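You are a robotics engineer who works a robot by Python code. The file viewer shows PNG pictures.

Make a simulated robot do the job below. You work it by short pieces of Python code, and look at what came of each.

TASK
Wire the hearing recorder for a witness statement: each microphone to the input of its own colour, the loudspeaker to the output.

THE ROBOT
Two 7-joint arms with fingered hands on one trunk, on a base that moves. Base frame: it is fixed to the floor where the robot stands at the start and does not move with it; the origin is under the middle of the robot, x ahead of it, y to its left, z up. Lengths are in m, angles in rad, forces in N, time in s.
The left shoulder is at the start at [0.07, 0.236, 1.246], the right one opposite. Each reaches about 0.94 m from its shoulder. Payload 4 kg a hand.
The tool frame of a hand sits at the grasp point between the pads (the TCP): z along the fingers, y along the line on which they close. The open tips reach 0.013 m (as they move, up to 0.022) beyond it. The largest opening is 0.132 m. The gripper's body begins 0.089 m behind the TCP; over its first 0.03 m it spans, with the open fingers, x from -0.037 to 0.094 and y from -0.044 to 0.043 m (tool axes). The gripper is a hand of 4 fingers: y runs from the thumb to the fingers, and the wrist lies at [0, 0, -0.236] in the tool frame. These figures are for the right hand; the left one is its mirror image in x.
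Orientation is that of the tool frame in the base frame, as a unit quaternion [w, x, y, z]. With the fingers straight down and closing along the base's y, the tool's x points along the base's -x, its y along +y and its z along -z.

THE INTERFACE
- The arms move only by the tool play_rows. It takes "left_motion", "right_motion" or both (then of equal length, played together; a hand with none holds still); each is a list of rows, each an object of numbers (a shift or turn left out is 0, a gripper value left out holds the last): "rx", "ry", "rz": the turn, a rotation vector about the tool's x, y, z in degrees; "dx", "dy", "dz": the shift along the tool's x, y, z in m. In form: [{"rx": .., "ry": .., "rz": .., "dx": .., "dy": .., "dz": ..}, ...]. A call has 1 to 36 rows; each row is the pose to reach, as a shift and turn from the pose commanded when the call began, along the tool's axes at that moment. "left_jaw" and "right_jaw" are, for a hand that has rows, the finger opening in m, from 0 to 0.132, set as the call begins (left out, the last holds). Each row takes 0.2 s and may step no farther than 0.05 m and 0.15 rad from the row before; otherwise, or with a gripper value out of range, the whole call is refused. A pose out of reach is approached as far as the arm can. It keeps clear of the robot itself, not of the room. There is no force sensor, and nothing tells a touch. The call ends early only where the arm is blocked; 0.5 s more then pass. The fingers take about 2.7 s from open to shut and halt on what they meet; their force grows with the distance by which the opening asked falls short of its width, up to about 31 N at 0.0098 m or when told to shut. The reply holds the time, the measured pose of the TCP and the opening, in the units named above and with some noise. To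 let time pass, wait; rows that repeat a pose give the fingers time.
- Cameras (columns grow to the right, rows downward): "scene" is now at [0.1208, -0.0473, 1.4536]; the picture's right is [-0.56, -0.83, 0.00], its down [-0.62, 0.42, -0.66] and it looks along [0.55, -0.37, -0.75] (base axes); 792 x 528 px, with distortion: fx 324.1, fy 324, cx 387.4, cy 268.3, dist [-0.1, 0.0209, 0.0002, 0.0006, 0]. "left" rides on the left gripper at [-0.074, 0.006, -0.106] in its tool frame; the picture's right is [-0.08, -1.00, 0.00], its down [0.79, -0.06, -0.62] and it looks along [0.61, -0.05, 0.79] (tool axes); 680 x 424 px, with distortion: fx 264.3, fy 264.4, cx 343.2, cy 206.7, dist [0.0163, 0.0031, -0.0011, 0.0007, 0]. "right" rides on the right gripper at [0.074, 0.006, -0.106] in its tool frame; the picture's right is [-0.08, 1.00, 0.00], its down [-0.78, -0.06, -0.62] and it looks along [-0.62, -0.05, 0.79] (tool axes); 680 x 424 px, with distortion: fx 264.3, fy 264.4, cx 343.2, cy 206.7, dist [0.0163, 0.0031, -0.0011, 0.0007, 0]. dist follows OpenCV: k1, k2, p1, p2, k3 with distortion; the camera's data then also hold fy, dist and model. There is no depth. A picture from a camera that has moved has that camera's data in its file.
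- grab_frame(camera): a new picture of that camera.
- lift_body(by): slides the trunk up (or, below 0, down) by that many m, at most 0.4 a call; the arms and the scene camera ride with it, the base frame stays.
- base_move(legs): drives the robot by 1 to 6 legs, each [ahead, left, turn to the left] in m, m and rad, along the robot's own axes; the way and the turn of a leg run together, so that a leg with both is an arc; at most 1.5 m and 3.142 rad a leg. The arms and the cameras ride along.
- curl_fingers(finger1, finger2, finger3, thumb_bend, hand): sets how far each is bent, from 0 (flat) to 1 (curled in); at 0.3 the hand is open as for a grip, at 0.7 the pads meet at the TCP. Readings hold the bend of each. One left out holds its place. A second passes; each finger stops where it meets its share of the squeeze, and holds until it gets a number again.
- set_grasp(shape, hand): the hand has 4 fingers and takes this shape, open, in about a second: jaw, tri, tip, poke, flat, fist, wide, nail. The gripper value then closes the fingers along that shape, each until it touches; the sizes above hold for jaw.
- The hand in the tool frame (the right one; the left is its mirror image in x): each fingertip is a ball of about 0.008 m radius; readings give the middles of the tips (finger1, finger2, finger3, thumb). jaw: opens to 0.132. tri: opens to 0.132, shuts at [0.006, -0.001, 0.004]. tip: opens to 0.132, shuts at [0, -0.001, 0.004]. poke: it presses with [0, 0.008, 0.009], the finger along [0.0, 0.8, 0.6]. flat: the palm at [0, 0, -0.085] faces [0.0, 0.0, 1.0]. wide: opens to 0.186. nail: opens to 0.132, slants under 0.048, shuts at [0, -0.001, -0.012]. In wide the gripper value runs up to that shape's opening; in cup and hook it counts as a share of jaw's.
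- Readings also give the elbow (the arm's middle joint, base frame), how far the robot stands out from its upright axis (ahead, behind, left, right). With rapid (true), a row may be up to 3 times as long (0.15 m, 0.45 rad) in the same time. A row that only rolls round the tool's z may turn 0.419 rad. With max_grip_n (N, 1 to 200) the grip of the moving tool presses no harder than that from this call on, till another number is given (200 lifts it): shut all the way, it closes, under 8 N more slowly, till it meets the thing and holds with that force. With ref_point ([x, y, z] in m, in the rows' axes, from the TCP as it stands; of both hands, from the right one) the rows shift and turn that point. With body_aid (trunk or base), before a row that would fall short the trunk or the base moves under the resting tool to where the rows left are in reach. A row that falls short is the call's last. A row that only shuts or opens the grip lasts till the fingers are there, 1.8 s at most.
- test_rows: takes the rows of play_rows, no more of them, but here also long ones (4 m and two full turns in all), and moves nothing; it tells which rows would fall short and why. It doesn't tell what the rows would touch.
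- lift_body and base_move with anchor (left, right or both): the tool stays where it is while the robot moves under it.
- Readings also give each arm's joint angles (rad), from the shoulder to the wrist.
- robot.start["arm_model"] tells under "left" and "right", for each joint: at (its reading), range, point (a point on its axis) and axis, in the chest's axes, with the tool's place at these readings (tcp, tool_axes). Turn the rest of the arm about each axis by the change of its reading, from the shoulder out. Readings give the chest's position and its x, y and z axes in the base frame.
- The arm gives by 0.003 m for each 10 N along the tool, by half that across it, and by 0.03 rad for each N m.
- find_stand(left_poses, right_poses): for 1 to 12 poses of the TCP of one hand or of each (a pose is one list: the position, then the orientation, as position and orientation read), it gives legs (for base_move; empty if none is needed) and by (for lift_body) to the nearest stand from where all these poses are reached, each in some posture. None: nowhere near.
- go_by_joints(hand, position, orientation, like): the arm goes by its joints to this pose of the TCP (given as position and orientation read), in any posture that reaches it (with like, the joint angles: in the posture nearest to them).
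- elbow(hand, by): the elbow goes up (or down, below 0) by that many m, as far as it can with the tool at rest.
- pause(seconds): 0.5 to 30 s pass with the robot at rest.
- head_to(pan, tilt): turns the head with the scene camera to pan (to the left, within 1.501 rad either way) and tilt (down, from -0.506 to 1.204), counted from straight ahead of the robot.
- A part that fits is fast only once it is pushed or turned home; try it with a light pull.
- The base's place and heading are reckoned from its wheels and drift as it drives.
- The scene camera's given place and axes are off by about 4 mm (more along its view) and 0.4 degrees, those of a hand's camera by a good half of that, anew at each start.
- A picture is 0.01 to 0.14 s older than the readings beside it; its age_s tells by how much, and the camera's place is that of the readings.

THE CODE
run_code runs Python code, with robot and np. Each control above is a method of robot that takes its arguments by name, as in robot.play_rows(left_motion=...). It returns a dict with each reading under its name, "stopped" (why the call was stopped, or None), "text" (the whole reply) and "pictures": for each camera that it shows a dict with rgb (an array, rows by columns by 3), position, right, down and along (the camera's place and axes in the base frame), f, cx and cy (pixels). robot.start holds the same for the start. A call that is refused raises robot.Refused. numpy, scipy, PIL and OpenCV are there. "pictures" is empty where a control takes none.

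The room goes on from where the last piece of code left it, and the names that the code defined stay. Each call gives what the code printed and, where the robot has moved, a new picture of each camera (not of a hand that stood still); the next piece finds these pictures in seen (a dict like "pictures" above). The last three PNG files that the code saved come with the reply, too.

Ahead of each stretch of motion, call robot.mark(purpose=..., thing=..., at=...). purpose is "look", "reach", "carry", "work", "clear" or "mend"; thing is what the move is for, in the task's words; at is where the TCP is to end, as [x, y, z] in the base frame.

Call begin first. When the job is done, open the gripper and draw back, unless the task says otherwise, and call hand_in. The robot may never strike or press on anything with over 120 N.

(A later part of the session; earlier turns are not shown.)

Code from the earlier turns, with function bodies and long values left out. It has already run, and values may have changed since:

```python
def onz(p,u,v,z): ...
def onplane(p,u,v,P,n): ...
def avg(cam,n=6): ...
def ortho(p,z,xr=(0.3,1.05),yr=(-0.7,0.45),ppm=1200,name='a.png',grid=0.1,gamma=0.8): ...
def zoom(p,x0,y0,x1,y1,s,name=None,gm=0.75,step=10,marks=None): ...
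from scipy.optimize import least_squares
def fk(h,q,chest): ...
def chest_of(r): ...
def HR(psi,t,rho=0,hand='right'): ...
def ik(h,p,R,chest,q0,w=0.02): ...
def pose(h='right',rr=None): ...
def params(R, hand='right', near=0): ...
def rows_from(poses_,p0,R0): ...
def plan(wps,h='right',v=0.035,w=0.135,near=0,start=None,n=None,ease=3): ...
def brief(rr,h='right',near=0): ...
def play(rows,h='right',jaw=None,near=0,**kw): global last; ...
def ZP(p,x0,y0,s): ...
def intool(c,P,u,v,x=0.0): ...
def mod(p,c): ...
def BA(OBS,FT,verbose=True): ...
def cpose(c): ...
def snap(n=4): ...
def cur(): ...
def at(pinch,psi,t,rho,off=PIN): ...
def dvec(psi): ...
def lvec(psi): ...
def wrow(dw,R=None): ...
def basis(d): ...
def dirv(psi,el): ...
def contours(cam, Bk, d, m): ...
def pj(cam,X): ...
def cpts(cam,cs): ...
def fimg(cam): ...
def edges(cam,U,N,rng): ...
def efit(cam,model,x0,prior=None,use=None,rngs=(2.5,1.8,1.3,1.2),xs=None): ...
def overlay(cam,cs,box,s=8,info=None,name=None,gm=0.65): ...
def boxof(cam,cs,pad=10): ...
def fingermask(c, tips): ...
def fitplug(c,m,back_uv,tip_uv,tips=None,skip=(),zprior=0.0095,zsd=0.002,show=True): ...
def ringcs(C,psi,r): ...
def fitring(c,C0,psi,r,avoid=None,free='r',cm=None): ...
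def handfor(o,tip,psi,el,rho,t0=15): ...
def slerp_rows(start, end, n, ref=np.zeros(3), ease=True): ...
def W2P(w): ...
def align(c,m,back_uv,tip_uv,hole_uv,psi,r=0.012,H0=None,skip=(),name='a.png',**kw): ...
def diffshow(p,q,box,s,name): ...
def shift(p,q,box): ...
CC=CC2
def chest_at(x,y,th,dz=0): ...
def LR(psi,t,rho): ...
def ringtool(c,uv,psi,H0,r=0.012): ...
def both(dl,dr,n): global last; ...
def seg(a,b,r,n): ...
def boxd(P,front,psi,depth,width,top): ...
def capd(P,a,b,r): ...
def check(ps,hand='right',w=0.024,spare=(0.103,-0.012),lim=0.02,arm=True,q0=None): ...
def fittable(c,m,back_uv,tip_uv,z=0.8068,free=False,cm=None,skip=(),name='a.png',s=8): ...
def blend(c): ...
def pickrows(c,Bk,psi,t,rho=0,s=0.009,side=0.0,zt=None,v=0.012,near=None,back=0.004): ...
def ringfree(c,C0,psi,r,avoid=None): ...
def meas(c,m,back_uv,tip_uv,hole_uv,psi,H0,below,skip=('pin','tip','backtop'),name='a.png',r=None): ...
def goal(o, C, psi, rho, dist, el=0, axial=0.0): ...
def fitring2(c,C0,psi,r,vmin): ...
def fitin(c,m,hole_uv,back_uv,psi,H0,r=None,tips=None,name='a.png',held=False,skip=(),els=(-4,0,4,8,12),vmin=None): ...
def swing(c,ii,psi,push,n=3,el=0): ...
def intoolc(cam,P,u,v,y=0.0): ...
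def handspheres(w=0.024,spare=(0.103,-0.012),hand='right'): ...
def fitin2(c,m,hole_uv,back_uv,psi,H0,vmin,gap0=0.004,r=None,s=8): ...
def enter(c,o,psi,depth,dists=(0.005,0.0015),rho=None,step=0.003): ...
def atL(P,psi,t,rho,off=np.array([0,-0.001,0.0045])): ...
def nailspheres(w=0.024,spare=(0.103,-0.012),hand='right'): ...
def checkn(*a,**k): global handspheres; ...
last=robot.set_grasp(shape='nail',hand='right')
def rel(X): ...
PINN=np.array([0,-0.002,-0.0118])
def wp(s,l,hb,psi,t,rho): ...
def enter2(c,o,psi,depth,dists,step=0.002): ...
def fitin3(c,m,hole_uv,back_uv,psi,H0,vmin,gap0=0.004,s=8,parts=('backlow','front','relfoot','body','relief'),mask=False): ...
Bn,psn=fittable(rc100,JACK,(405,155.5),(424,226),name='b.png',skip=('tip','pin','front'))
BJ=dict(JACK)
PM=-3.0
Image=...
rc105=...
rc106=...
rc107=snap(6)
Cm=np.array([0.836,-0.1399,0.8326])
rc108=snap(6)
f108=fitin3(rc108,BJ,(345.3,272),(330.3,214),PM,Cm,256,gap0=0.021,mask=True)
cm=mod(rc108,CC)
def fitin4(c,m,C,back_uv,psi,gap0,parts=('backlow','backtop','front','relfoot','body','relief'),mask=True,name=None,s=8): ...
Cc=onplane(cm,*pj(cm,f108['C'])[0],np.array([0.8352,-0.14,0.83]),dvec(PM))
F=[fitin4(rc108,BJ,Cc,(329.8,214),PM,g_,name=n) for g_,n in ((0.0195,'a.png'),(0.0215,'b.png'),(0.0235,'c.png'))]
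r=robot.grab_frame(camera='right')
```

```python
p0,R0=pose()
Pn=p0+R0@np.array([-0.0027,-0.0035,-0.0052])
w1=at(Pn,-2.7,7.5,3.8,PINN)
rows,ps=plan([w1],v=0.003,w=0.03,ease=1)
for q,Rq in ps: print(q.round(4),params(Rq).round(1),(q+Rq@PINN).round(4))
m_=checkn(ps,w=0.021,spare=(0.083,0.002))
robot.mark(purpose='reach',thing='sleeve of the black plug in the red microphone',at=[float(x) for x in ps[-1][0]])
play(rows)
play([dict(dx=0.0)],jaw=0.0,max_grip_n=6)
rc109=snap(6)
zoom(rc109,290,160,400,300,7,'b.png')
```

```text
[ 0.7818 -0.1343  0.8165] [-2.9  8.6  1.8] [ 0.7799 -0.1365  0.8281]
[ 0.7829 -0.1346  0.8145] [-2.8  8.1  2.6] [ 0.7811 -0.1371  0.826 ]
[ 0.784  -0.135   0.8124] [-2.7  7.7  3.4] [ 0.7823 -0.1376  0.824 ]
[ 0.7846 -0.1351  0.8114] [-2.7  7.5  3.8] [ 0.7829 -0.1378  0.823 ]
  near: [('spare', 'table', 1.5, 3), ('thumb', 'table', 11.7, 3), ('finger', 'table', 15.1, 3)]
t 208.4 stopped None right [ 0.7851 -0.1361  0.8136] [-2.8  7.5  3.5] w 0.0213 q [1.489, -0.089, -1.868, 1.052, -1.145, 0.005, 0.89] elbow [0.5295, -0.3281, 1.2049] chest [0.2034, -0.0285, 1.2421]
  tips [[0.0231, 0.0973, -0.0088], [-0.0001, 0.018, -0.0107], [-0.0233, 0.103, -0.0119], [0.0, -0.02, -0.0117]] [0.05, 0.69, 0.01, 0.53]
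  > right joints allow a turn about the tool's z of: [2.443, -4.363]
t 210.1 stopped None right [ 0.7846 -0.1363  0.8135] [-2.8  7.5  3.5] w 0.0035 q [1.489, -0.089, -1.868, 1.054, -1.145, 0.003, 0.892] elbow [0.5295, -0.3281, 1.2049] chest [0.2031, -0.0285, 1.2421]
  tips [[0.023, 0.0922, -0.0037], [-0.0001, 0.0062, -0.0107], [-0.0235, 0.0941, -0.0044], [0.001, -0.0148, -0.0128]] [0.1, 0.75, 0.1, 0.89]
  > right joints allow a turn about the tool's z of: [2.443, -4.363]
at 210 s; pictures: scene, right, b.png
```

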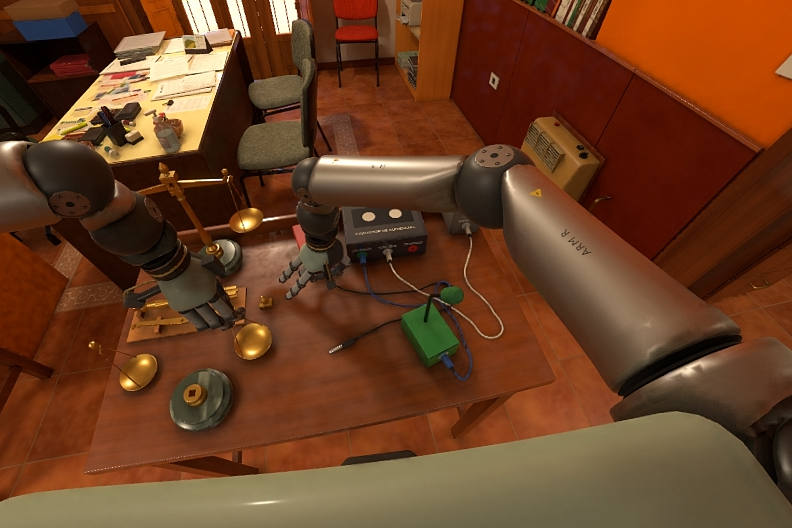

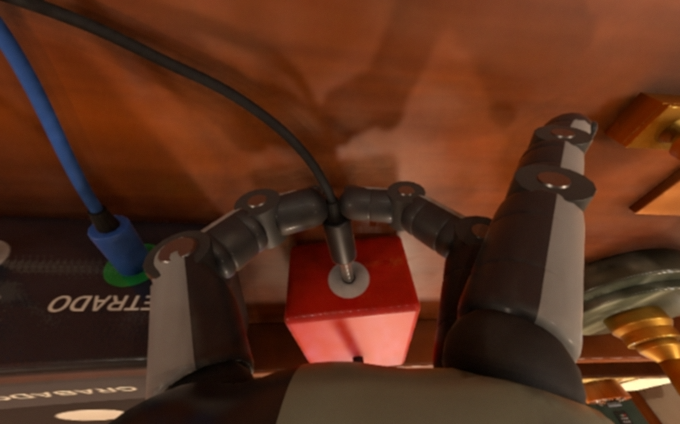

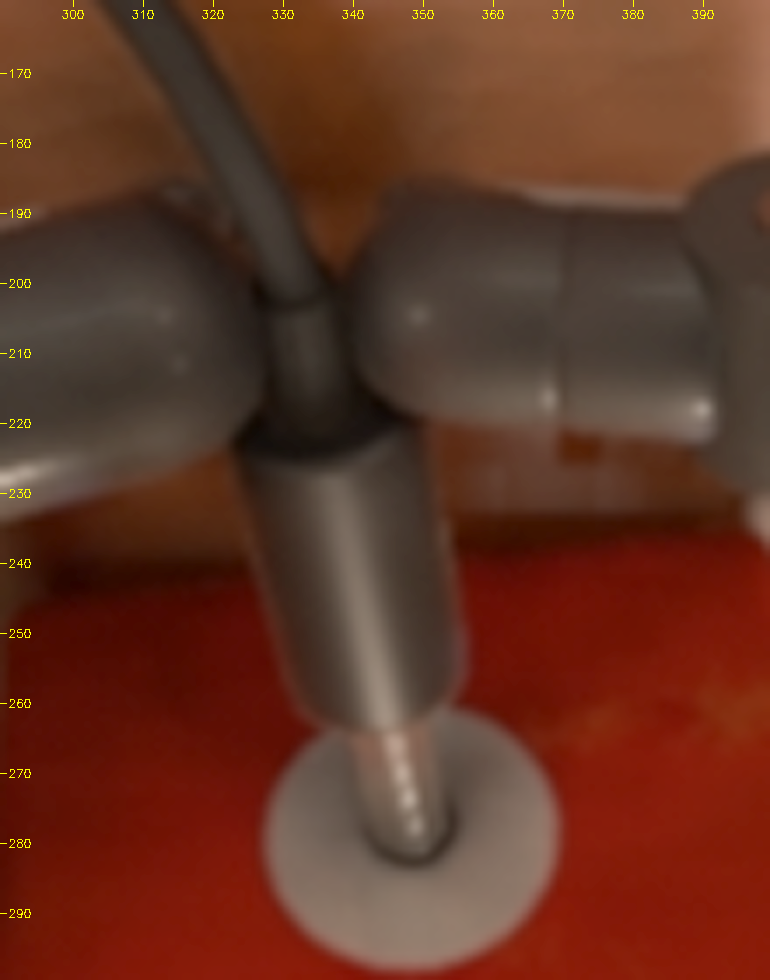

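```python
f109=fitin3(rc109,BJ,(348.4,277.5),(336,216.5),PM,Cm,261,gap0=0.021,mask=True)
cm=mod(rc109,CC)
Cc=onplane(cm,*pj(cm,f109['C'])[0],np.array([0.8352,-0.14,0.83]),dvec(PM));print(Cc,rc109['tool'][0])
F=fitin4(rc109,BJ,Cc,(336,216.5),PM,0.021,name='b.png')
p,R=rc109['tool'];print('hole in tool',R.T@(Cc-p)*1000)
```

```text
ring [ 0.8356 -0.1394  0.8322] gap 22.1 mm heading -0.0 elev 4.7 back in tool [ -4.7  -3.  -14. ] hole in tool [-54.4  -0.4 -11.6]
[ 0.8352 -0.1393  0.8324] [ 0.7832 -0.1354  0.8137]
init [-0.3  5.5] gap 21.4 mm heading 0.3 elev 5.7 sd [0.0004 0.0901 0.445 ] rms 0.51 back in tool [ -5.1  -3.2 -13.5]
hole in tool [-54.1206  -0.3372 -11.8073]
at 210 s; pictures: a.png, b.png
```

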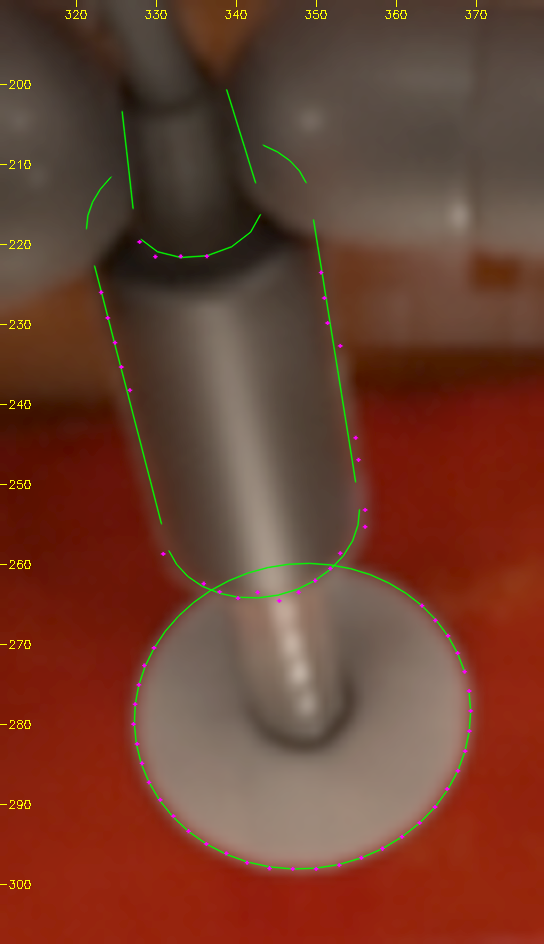

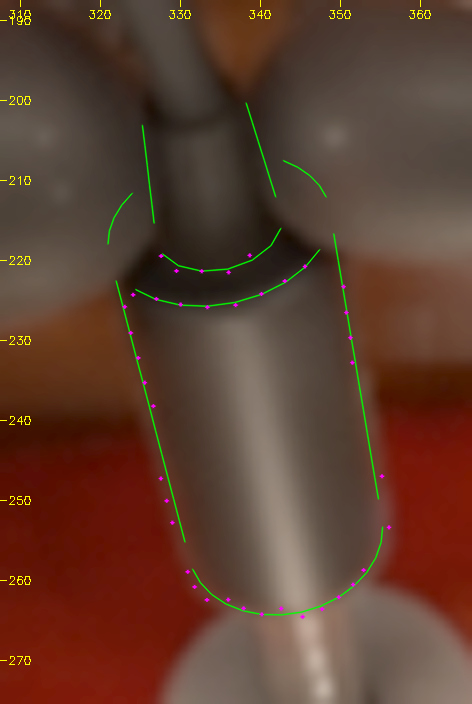

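```python
p,R=rc109['tool']
Cm=np.array([0.8353,-0.1394,0.8323]);PMx=-2.85
Bt=np.array([-0.005,-0.0031,-0.0137])
def hp(gap,t=9,rho=1.5,psi=PMx,C=None):
    C=Cm if C is None else C
    Rq=HR(psi,t,rho);return (C-dvec(psi)*(gap+0.0278)-Rq@Bt,Rq)
B0=p+R@Bt;print(B0,(Cm-B0)@dvec(PMx)-0.0278)
g0=(Cm-B0)@dvec(PMx)-0.0278
pa=hp(g0,8.3,2.5);pa=((pa[0]+p)/2+np.array([0,0,0.0003]),pa[1])
ps=[pa,hp(g0-0.0003)]+[hp(g0-x) for x in (0.002,0.0045,0.007,0.0095,0.011)]
rows=rows_from(ps,p,R)
for q,Rq in ps: print(q.round(4))
checkn(ps,w=0.0035,spare=(0.083,0.002))
robot.mark(purpose='work',thing='black lead plug into the red microphone',at=[float(x) for x in ps[-1][0]])
play(rows,jaw=0.0,max_grip_n=12)
rc110=snap(6);print('lag',(ps[-1][0]-rc110['tool'][0])*1000)
zoom(rc110,290,160,400,300,7,'b.png')
```

```text
[ 0.7862 -0.1395  0.8278] 0.021219435104723496
[ 0.7834 -0.1342  0.8163]
[ 0.784  -0.1334  0.8181]
[ 0.7857 -0.1335  0.8181]
[ 0.7882 -0.1336  0.8181]
[ 0.7907 -0.1337  0.8181]
[ 0.7932 -0.1338  0.8181]
[ 0.7947 -0.1339  0.8181]
  near: [('spare', 'table', 4.1, 0), ('thumb', 'table', 17.4, 0), ('thumb', 'rec', 18.9, 6), ('finger', 'table', 19.1, 0)]
t 212.0 stopped None right [ 0.7941 -0.1347  0.8162] [-3.   8.7  1.9] w 0.0014 q [1.494, -0.129, -1.88, 1.004, -1.152, -0.005, 0.885] elbow [0.5333, -0.3159, 1.2106] chest [0.2021, -0.0272, 1.2421]
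  tips [[0.0231, 0.0768, 0.0034], [-0.0007, 0.0043, -0.012], [-0.0238, 0.0822, 0.0013], [0.0006, -0.0131, -0.0134]] [0.27, 0.76, 0.22, 0.9]
  > right joints allow a turn about the tool's z of: [2.618, -4.363]
lag [ 0.8138 -0.7265  0.7809]
at 212 s; pictures: scene, right, b.png
```

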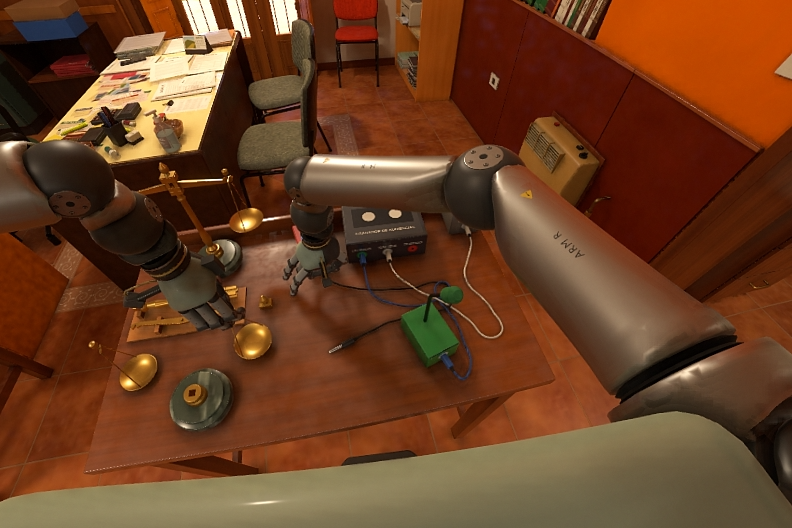

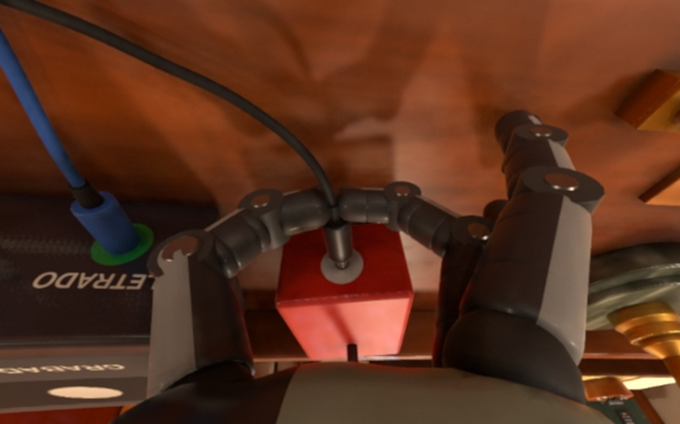

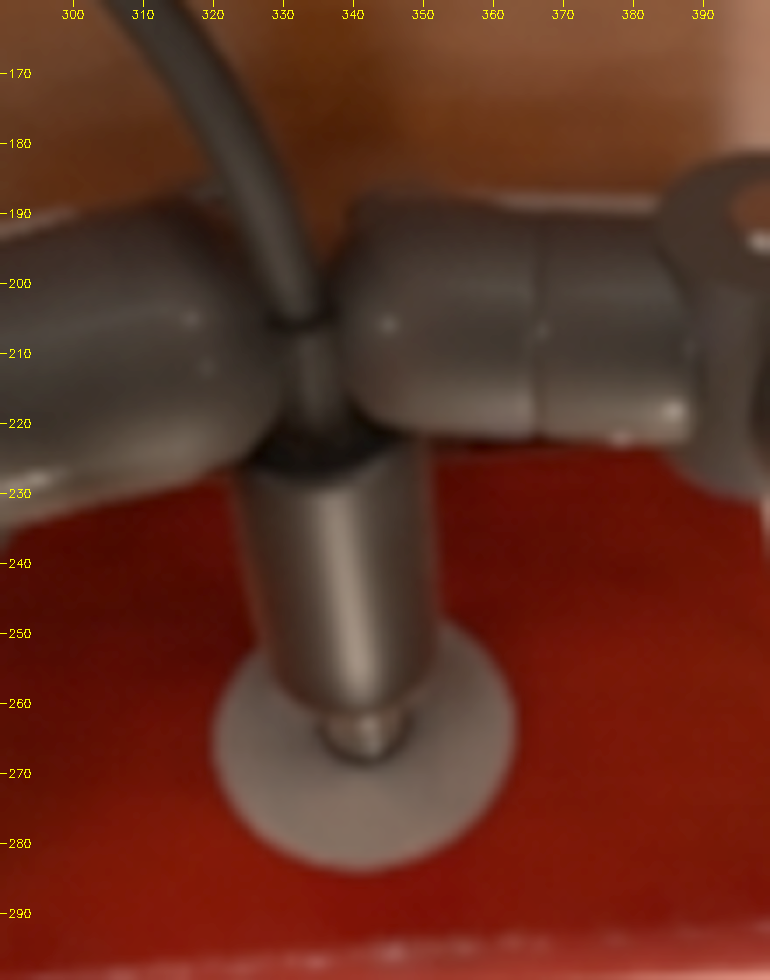

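```python
f110=fitin3(rc110,BJ,(341.6,263.5),(336,218.5),PM,Cm,252,gap0=0.0095,mask=True)
print(rc110['tool'][0])
sc110=avg('scene',6)
zoom(sc110,230,190,380,310,7,'c.png')
```

```text
ring [ 0.8364 -0.1393  0.8327] gap 16.8 mm heading -4.4 elev -7.0 back in tool [ -1.8  -2.1 -20.9] hole in tool [-44.7  -3.5  -8.8]
[ 0.7939 -0.1332  0.8173]
at 212 s; pictures: a.png, c.png
```

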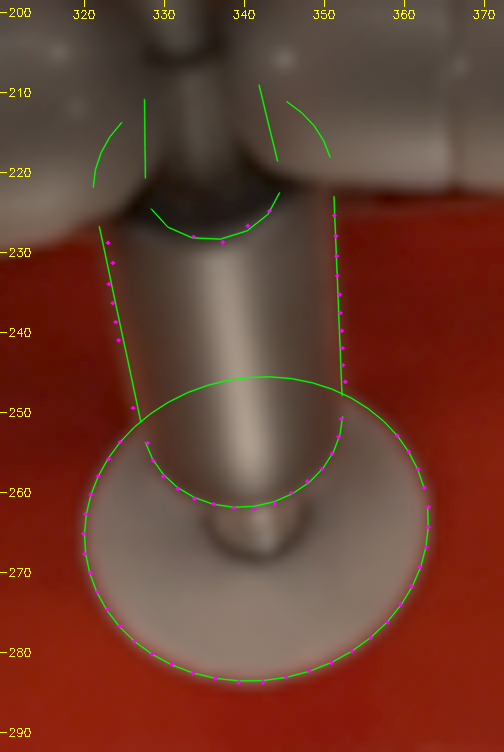

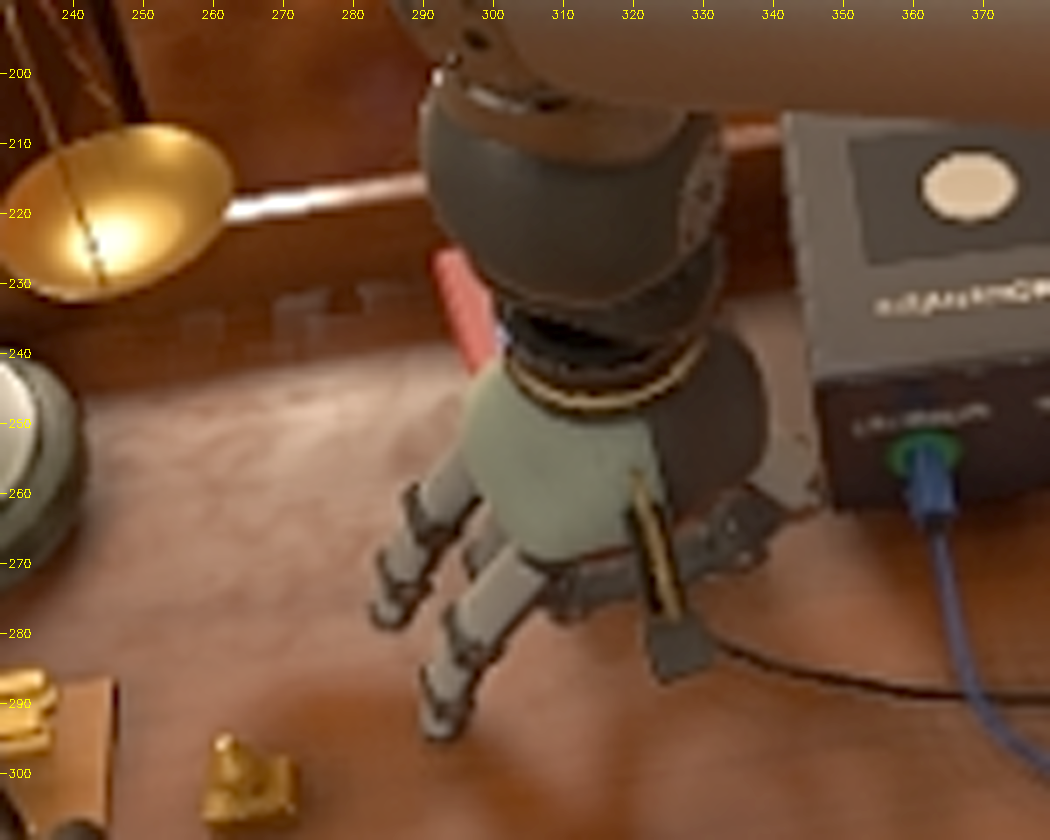

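```python
F=fitin4(rc110,BJ,f110['C'],(336,219),PM,0.0105,parts=('backtop','front','body'),name='b.png')
print('balance base',onz(sc110,227,262,0.815),onz(sc110,242,256,0.81))
p,R=rc110['tool'];p0,R0=pose()
dsh=[0.002,0.005,0.009,0.013,0.017,0.020]
ps=[(p0+dvec(PMx)*x+np.array([0,0,0.0004]),R0) for x in dsh]
rows=rows_from(ps,p0,R0)
robot.mark(purpose='work',thing='black lead plug into the red microphone',at=[float(x) for x in ps[-1][0]])
play(rows,jaw=0.0,max_grip_n=22)
rc111=snap(6);print('moved',(rc111['tool'][0]-p)*1000,(pose()[0]-p0)*1000)
zoom(rc111,290,160,400,300,7,'c.png')
```

```text
init [-3.9  1.2] gap 13.2 mm heading -4.4 elev -1.3 sd [0.0003 0.0915 0.3355] rms 0.27 back in tool [ -4.3  -2.4 -16. ]
balance base [0.9413 0.0703 0.815 ] [0.9488 0.0319 0.81  ]
t 213.7 stopped None right [ 0.8157 -0.1352  0.8163] [-2.8  8.9  1.8] w 0.0008 q [1.489, -0.194, -1.904, 0.848, -1.143, 0.058, 0.812] elbow [0.5361, -0.2918, 1.2054] chest [0.2016, -0.0273, 1.2427]
  tips [[0.0231, 0.0768, 0.0034], [-0.0005, 0.0042, -0.0111], [-0.0224, 0.0776, 0.0038], [-0.0001, -0.0118, -0.014]] [0.27, 0.77, 0.26, 0.91]
  > right joints allow a turn about the tool's z of: [3.142, -4.363]
moved [21.1315 -1.5569  0.1268] [21.6 -0.5  0.1]
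at 214 s; pictures: scene, right, b.png, c.png
```

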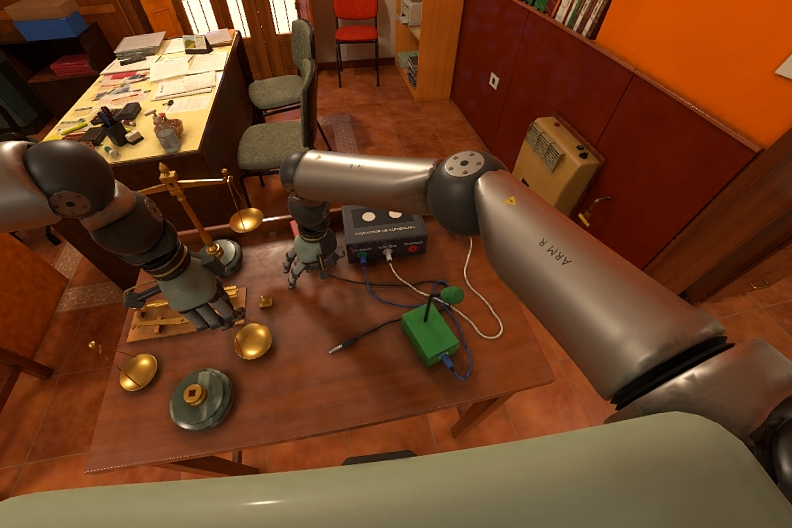

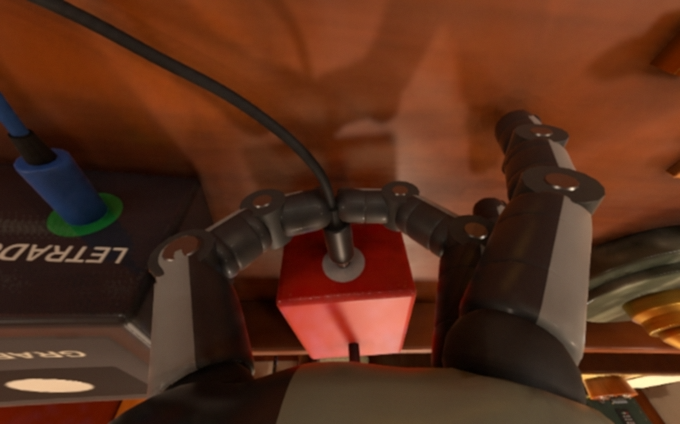

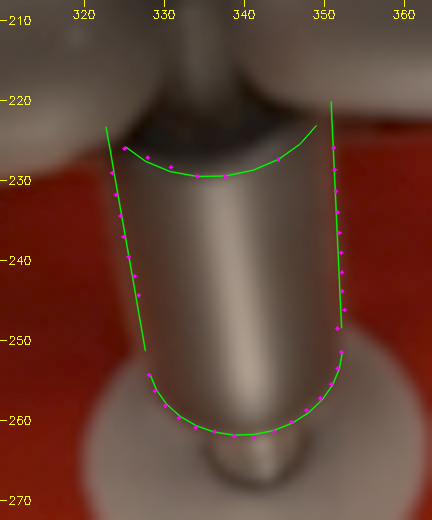

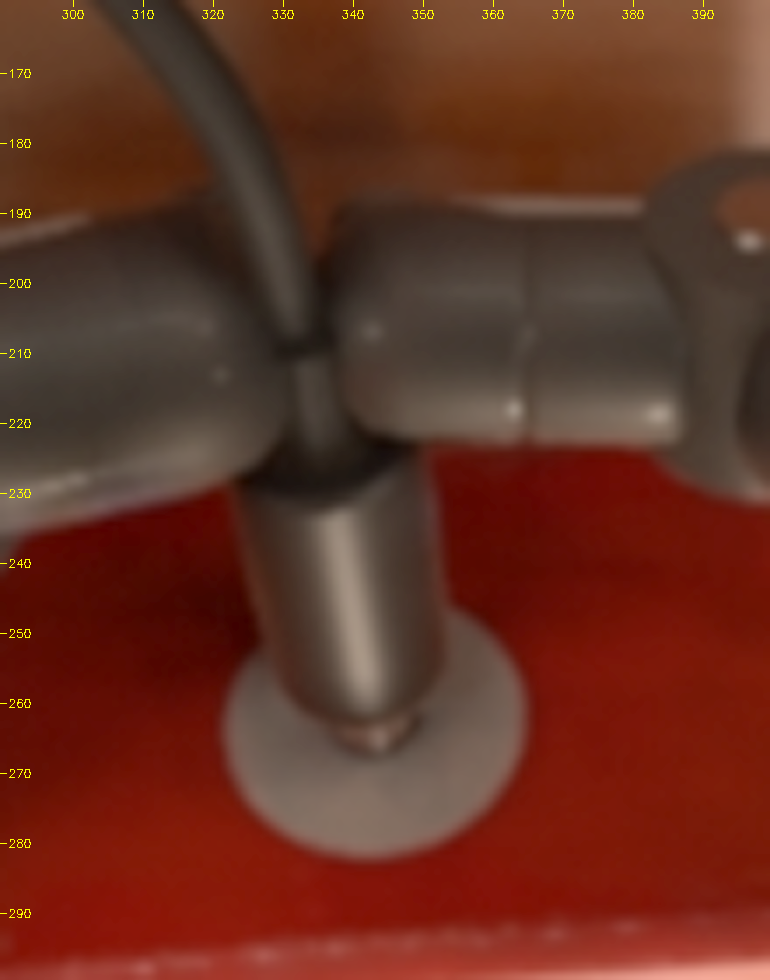

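```python
f111=fitin3(rc111,BJ,(343.3,261.8),(336.5,222),PM,Cm+dvec(PMx)*0.02,252,gap0=0.011,mask=True,parts=('backtop','front','body'))
sc111=avg('scene',6)
Image.fromarray(np.hstack([zoom(sc110,260,200,360,300,8),zoom(sc111,260,200,360,300,8)])).save('c.png')
zoom(rc111,250,270,450,380,7,'b.png')
```

```text
ring [ 0.8565 -0.1397  0.8326] gap 10.2 mm heading -2.8 elev -2.1 back in tool [ -6.2  -2.5 -15.8] hole in tool [-43.5  -2.5  -8.6]
at 214 s; pictures: a.png, c.png, b.png
```

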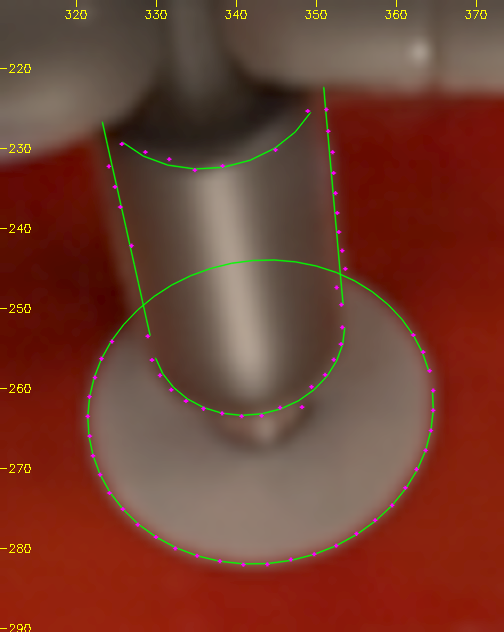

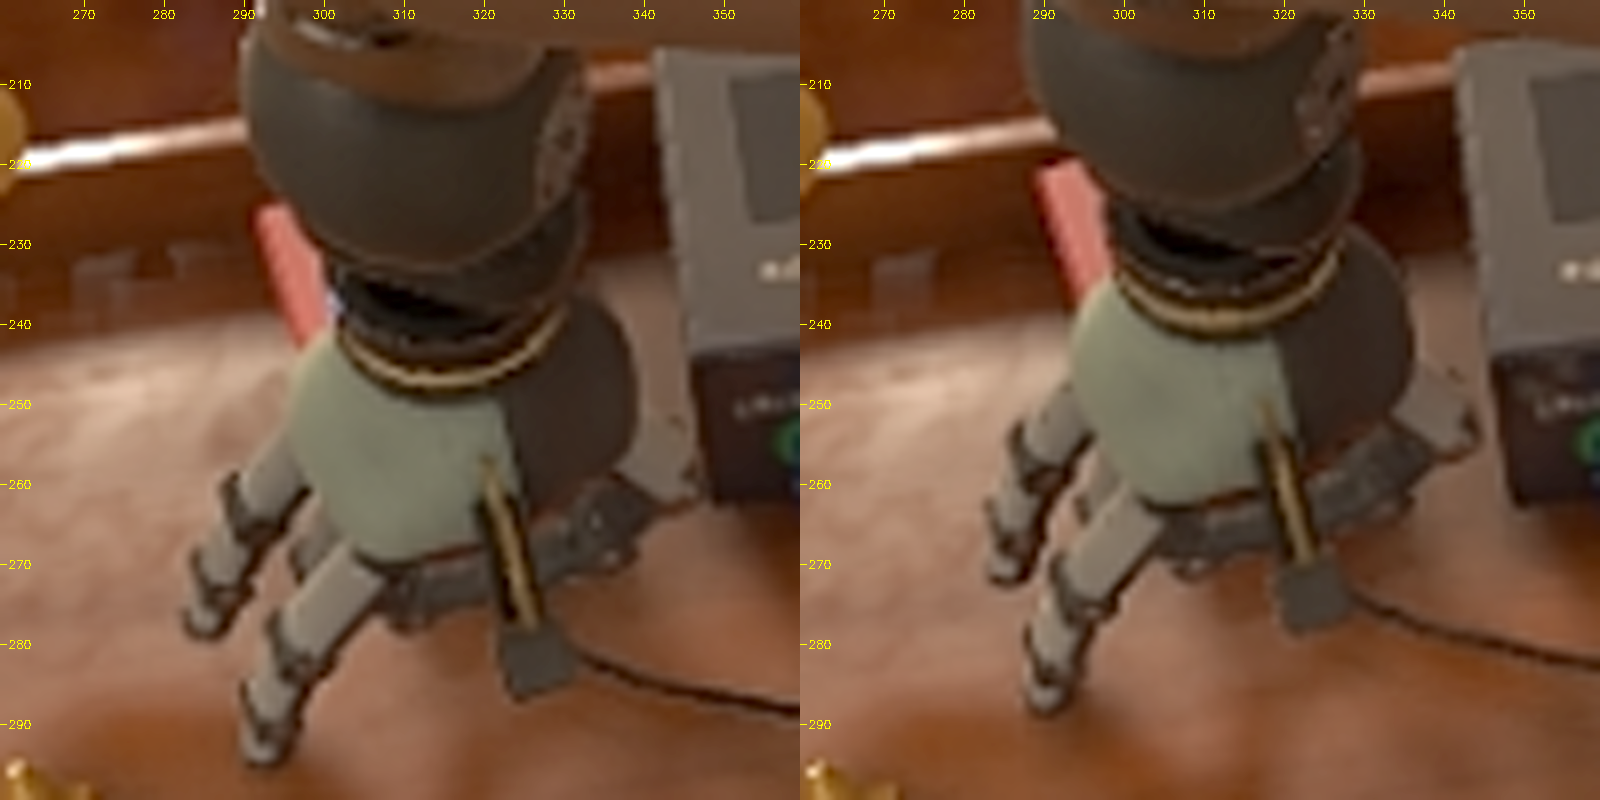

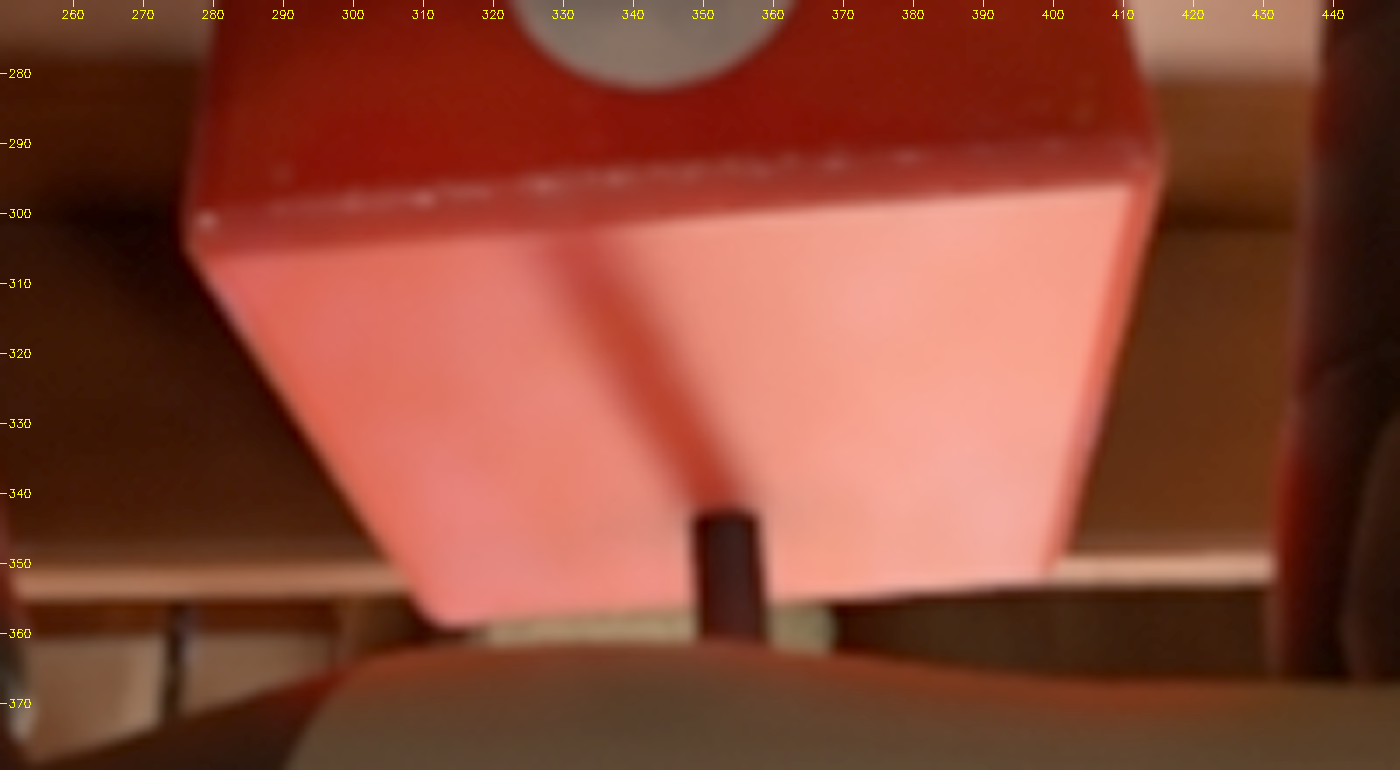

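```python
p,R=rc111['tool'];p0,R0=pose()
dsh=[0.002,0.005,0.008,0.011,0.014,0.017]
ps=[(p0+dvec(PMx)*x+np.array([0,0,-0.0005]),R0) for x in dsh]
rows=rows_from(ps,p0,R0)
robot.mark(purpose='work',thing='black lead plug into the red microphone',at=[float(x) for x in ps[-1][0]])
play(rows)
rc112=snap(6);print('moved',(rc112['tool'][0]-p)*1000,(pose()[0]-p0)*1000)
zoom(rc112,290,160,400,300,7,'c.png')
```

```text
t 215.3 stopped None right [ 0.8294 -0.1324  0.8163] [-2.6  8.8  1.9] w 0.0004 q [1.477, -0.271, -1.939, 0.689, -1.138, 0.124, 0.747] elbow [0.5322, -0.2655, 1.2024] chest [0.2007, -0.0274, 1.2429]
  tips [[0.0231, 0.0768, 0.0034], [-0.0005, 0.0042, -0.0111], [-0.0224, 0.0776, 0.0038], [-0.0001, -0.0118, -0.014]] [0.27, 0.77, 0.26, 0.91]
  > right joints allow a turn about the tool's z of: [3.316, -4.189]
moved [13.4703  2.5014 -1.6096] [13.7  2.8  0. ]
at 216 s; pictures: scene, right, c.png
```

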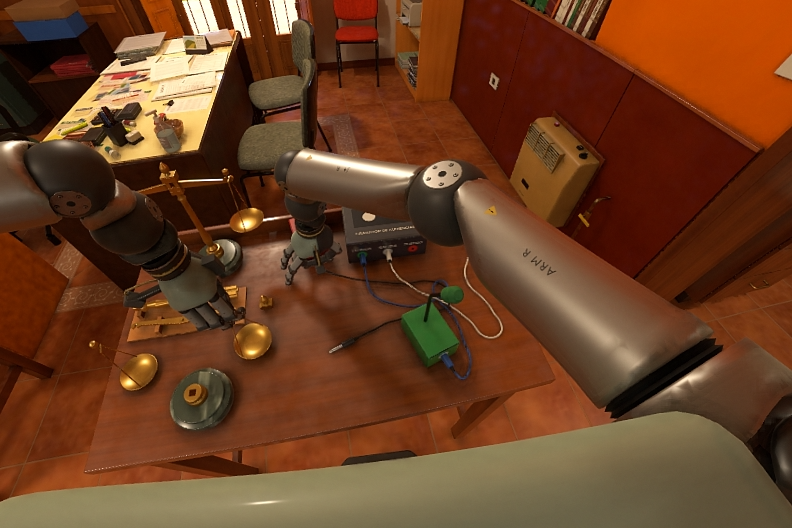

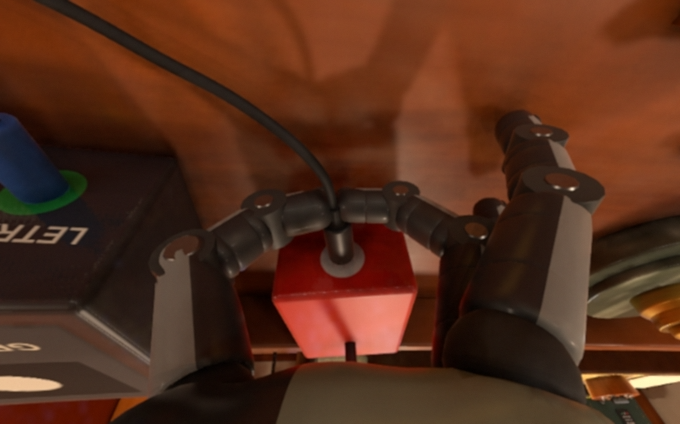

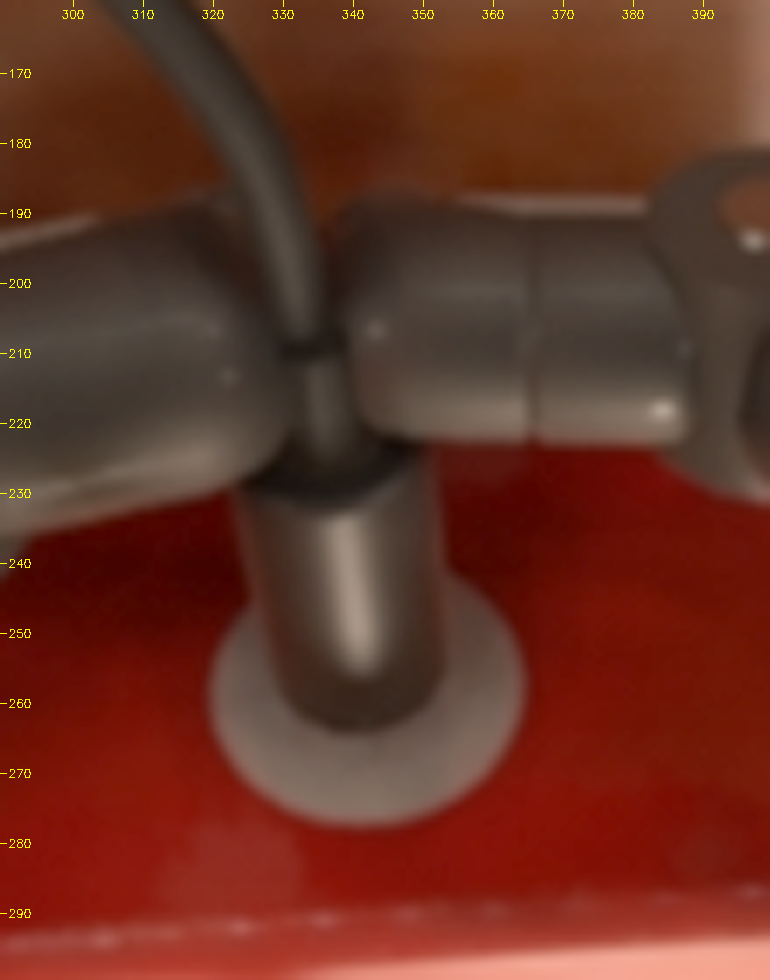

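```python
f112=fitin3(rc112,BJ,(342,256.8),(337,222),PM,f111['C']+dvec(PMx)*0.008,247,gap0=0.003,mask=True,parts=('backtop','front','body'))
```

```text
ring [ 0.8632 -0.137   0.8319] gap 3.4 mm heading -1.0 elev -1.3 back in tool [ -6.2  -3.5 -16.1] hole in tool [-36.9  -2.6 -10.7]
at 216 s; pictures: a.png
```

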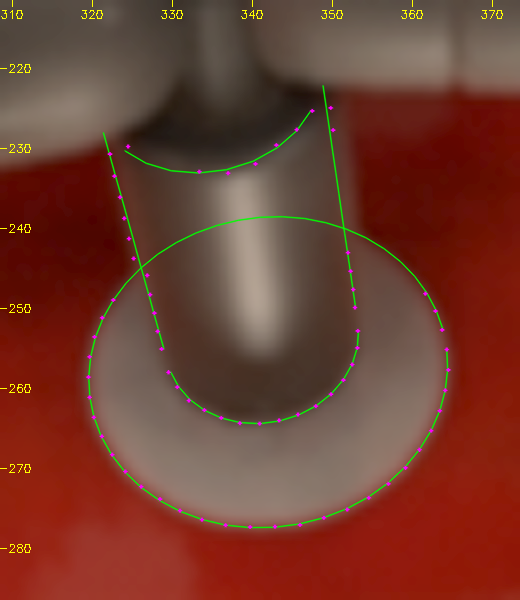

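```python
p,R=rc112['tool'];p0,R0=pose()
dsh=[0.002,0.004,0.006,0.007]
ps=[(p0+dvec(PMx)*x,R0) for x in dsh]
rows=rows_from(ps,p0,R0)
robot.mark(purpose='work',thing='black lead plug into the red microphone',at=[float(x) for x in ps[-1][0]])
play(rows)
rc113=snap(6);print('moved',(rc113['tool'][0]-p)*1000,(pose()[0]-p0)*1000)
zoom(rc113,290,160,400,300,7,'c.png')
f113=fitin3(rc113,BJ,(342,254),(337.5,222),PM-1,f112['C'],244,gap0=0.0005,mask=True,parts=('backtop','front','body'))
```

```text
t 216.5 stopped None right [ 0.8348 -0.1317  0.8128] [-2.6  8.7  1.9] w 0.0 q [1.464, -0.307, -1.963, 0.609, -1.134, 0.161, 0.717] elbow [0.5347, -0.2495, 1.1972] chest [0.2002, -0.0259, 1.2423]
  tips [[0.0231, 0.0768, 0.0034], [-0.0005, 0.0042, -0.0111], [-0.0224, 0.0776, 0.0038], [0.0004, -0.0104, -0.0155]] [0.27, 0.77, 0.26, 0.93]
  > right joints allow a turn about the tool's z of: [2.793, -4.189]
moved [ 6.0762  2.7273 -1.3131] [ 5.4  0.7 -3.5]
ring [ 0.8657 -0.1329  0.8307] gap -3.4 mm heading -3.4 elev 0.2 back in tool [ -9.2  -1.1 -15. ] hole in tool [-33.3  -1.4 -11.4]
at 217 s; pictures: scene, right, c.png, a.png
```

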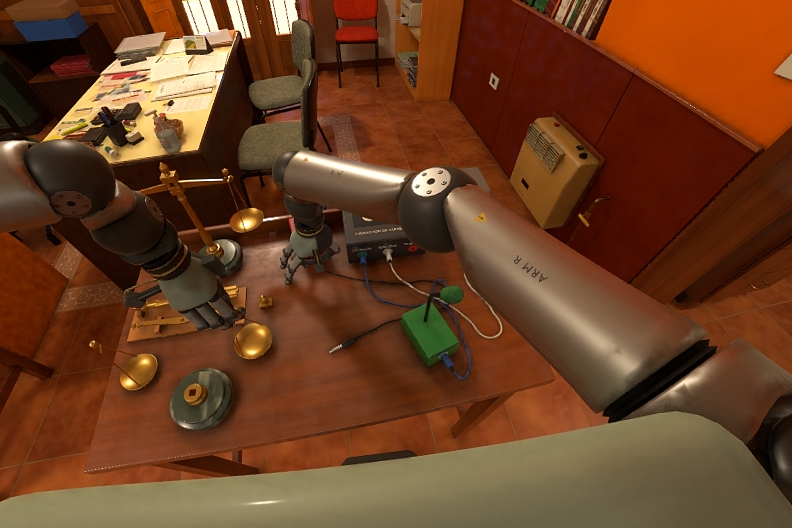

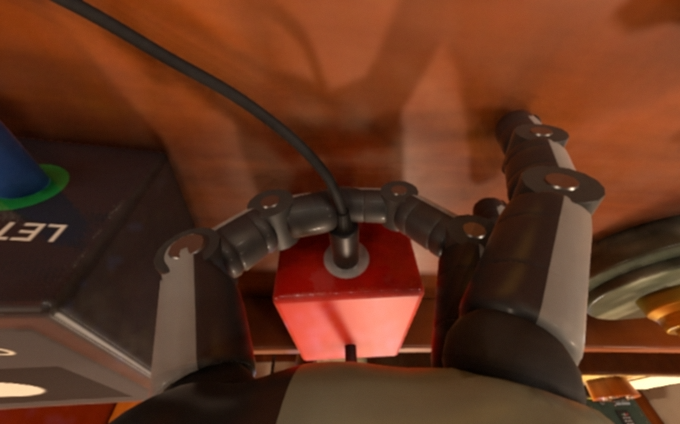

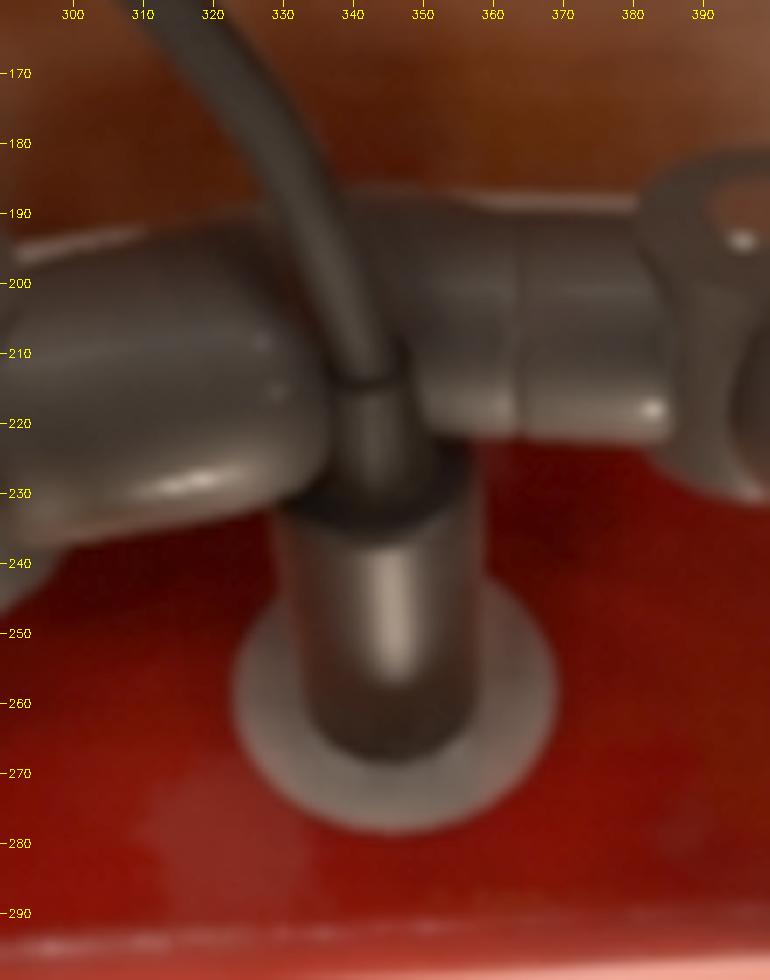

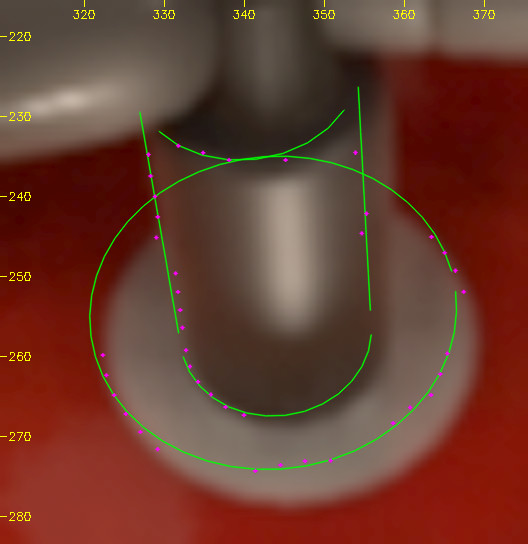

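```python
f113=fitin3(rc113,BJ,(346,257.3),(344,227),PM-2,f112['C']+dvec(PM)*0.001,244,gap0=0.0003,mask=True,parts=('backtop','front','body'))
print(rc113['tool'][0],last['right_position'])
zoom(rc113,250,270,450,380,7,'b.png')
```

```text
ring [ 0.8661 -0.1318  0.8329] gap -0.4 mm heading -4.6 elev -2.0 back in tool [ -7.1   0.7 -18.5] hole in tool [-34.   -0.2 -13.5]
[ 0.8346 -0.1295  0.8145] [0.8348, -0.1317, 0.8128]
at 217 s; pictures: a.png, b.png
```

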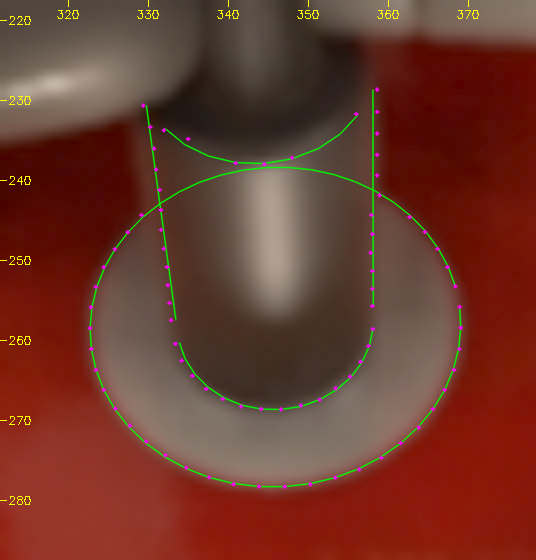

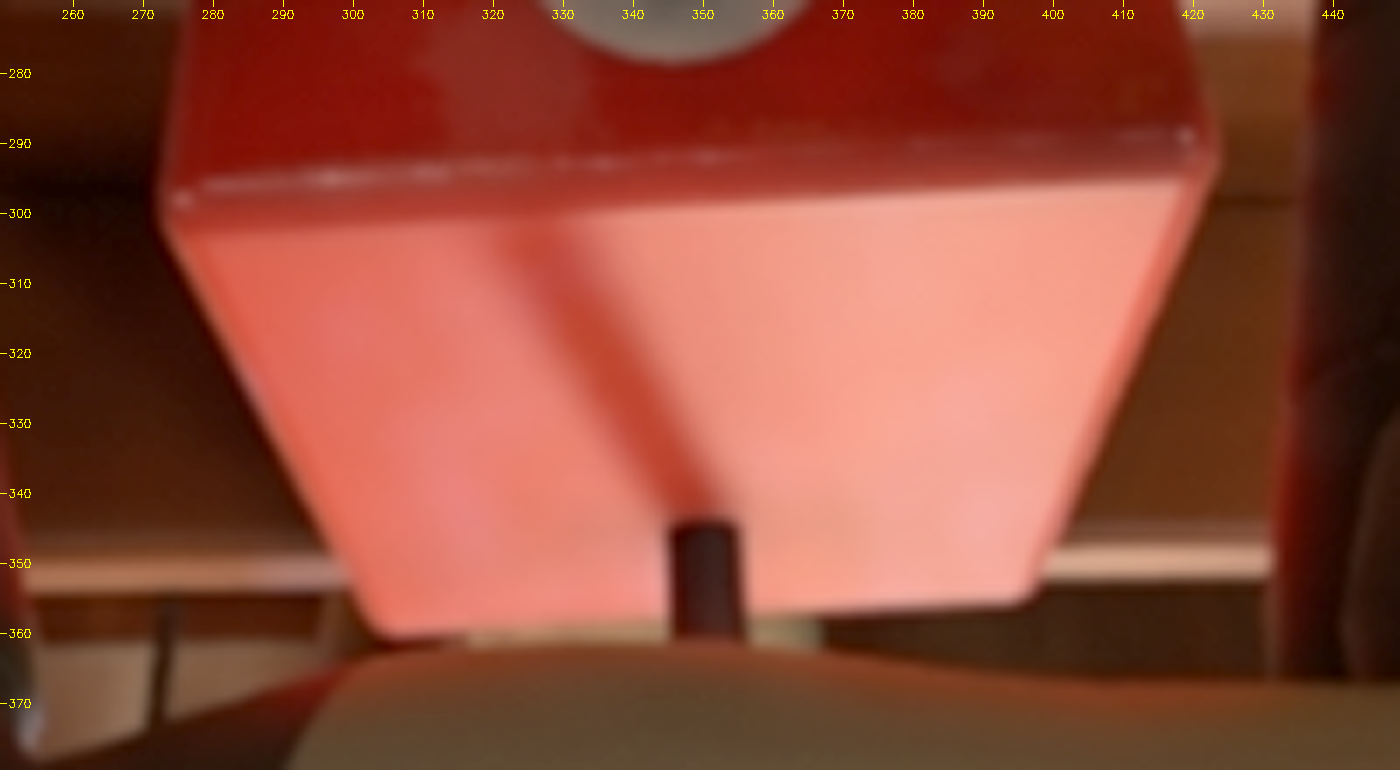

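```python
sc113=avg('scene',8)
zoom(sc113,315,325,375,370,16,'a.png')
ortho(sc113,0.805,xr=(0.42,1.0),yr=(-0.62,0.12),ppm=1700,name='b.png')
print(Bn,psn)
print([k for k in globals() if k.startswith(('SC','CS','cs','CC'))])
```

```text
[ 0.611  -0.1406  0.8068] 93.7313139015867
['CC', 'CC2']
at 217 s; pictures: a.png, b.png
```

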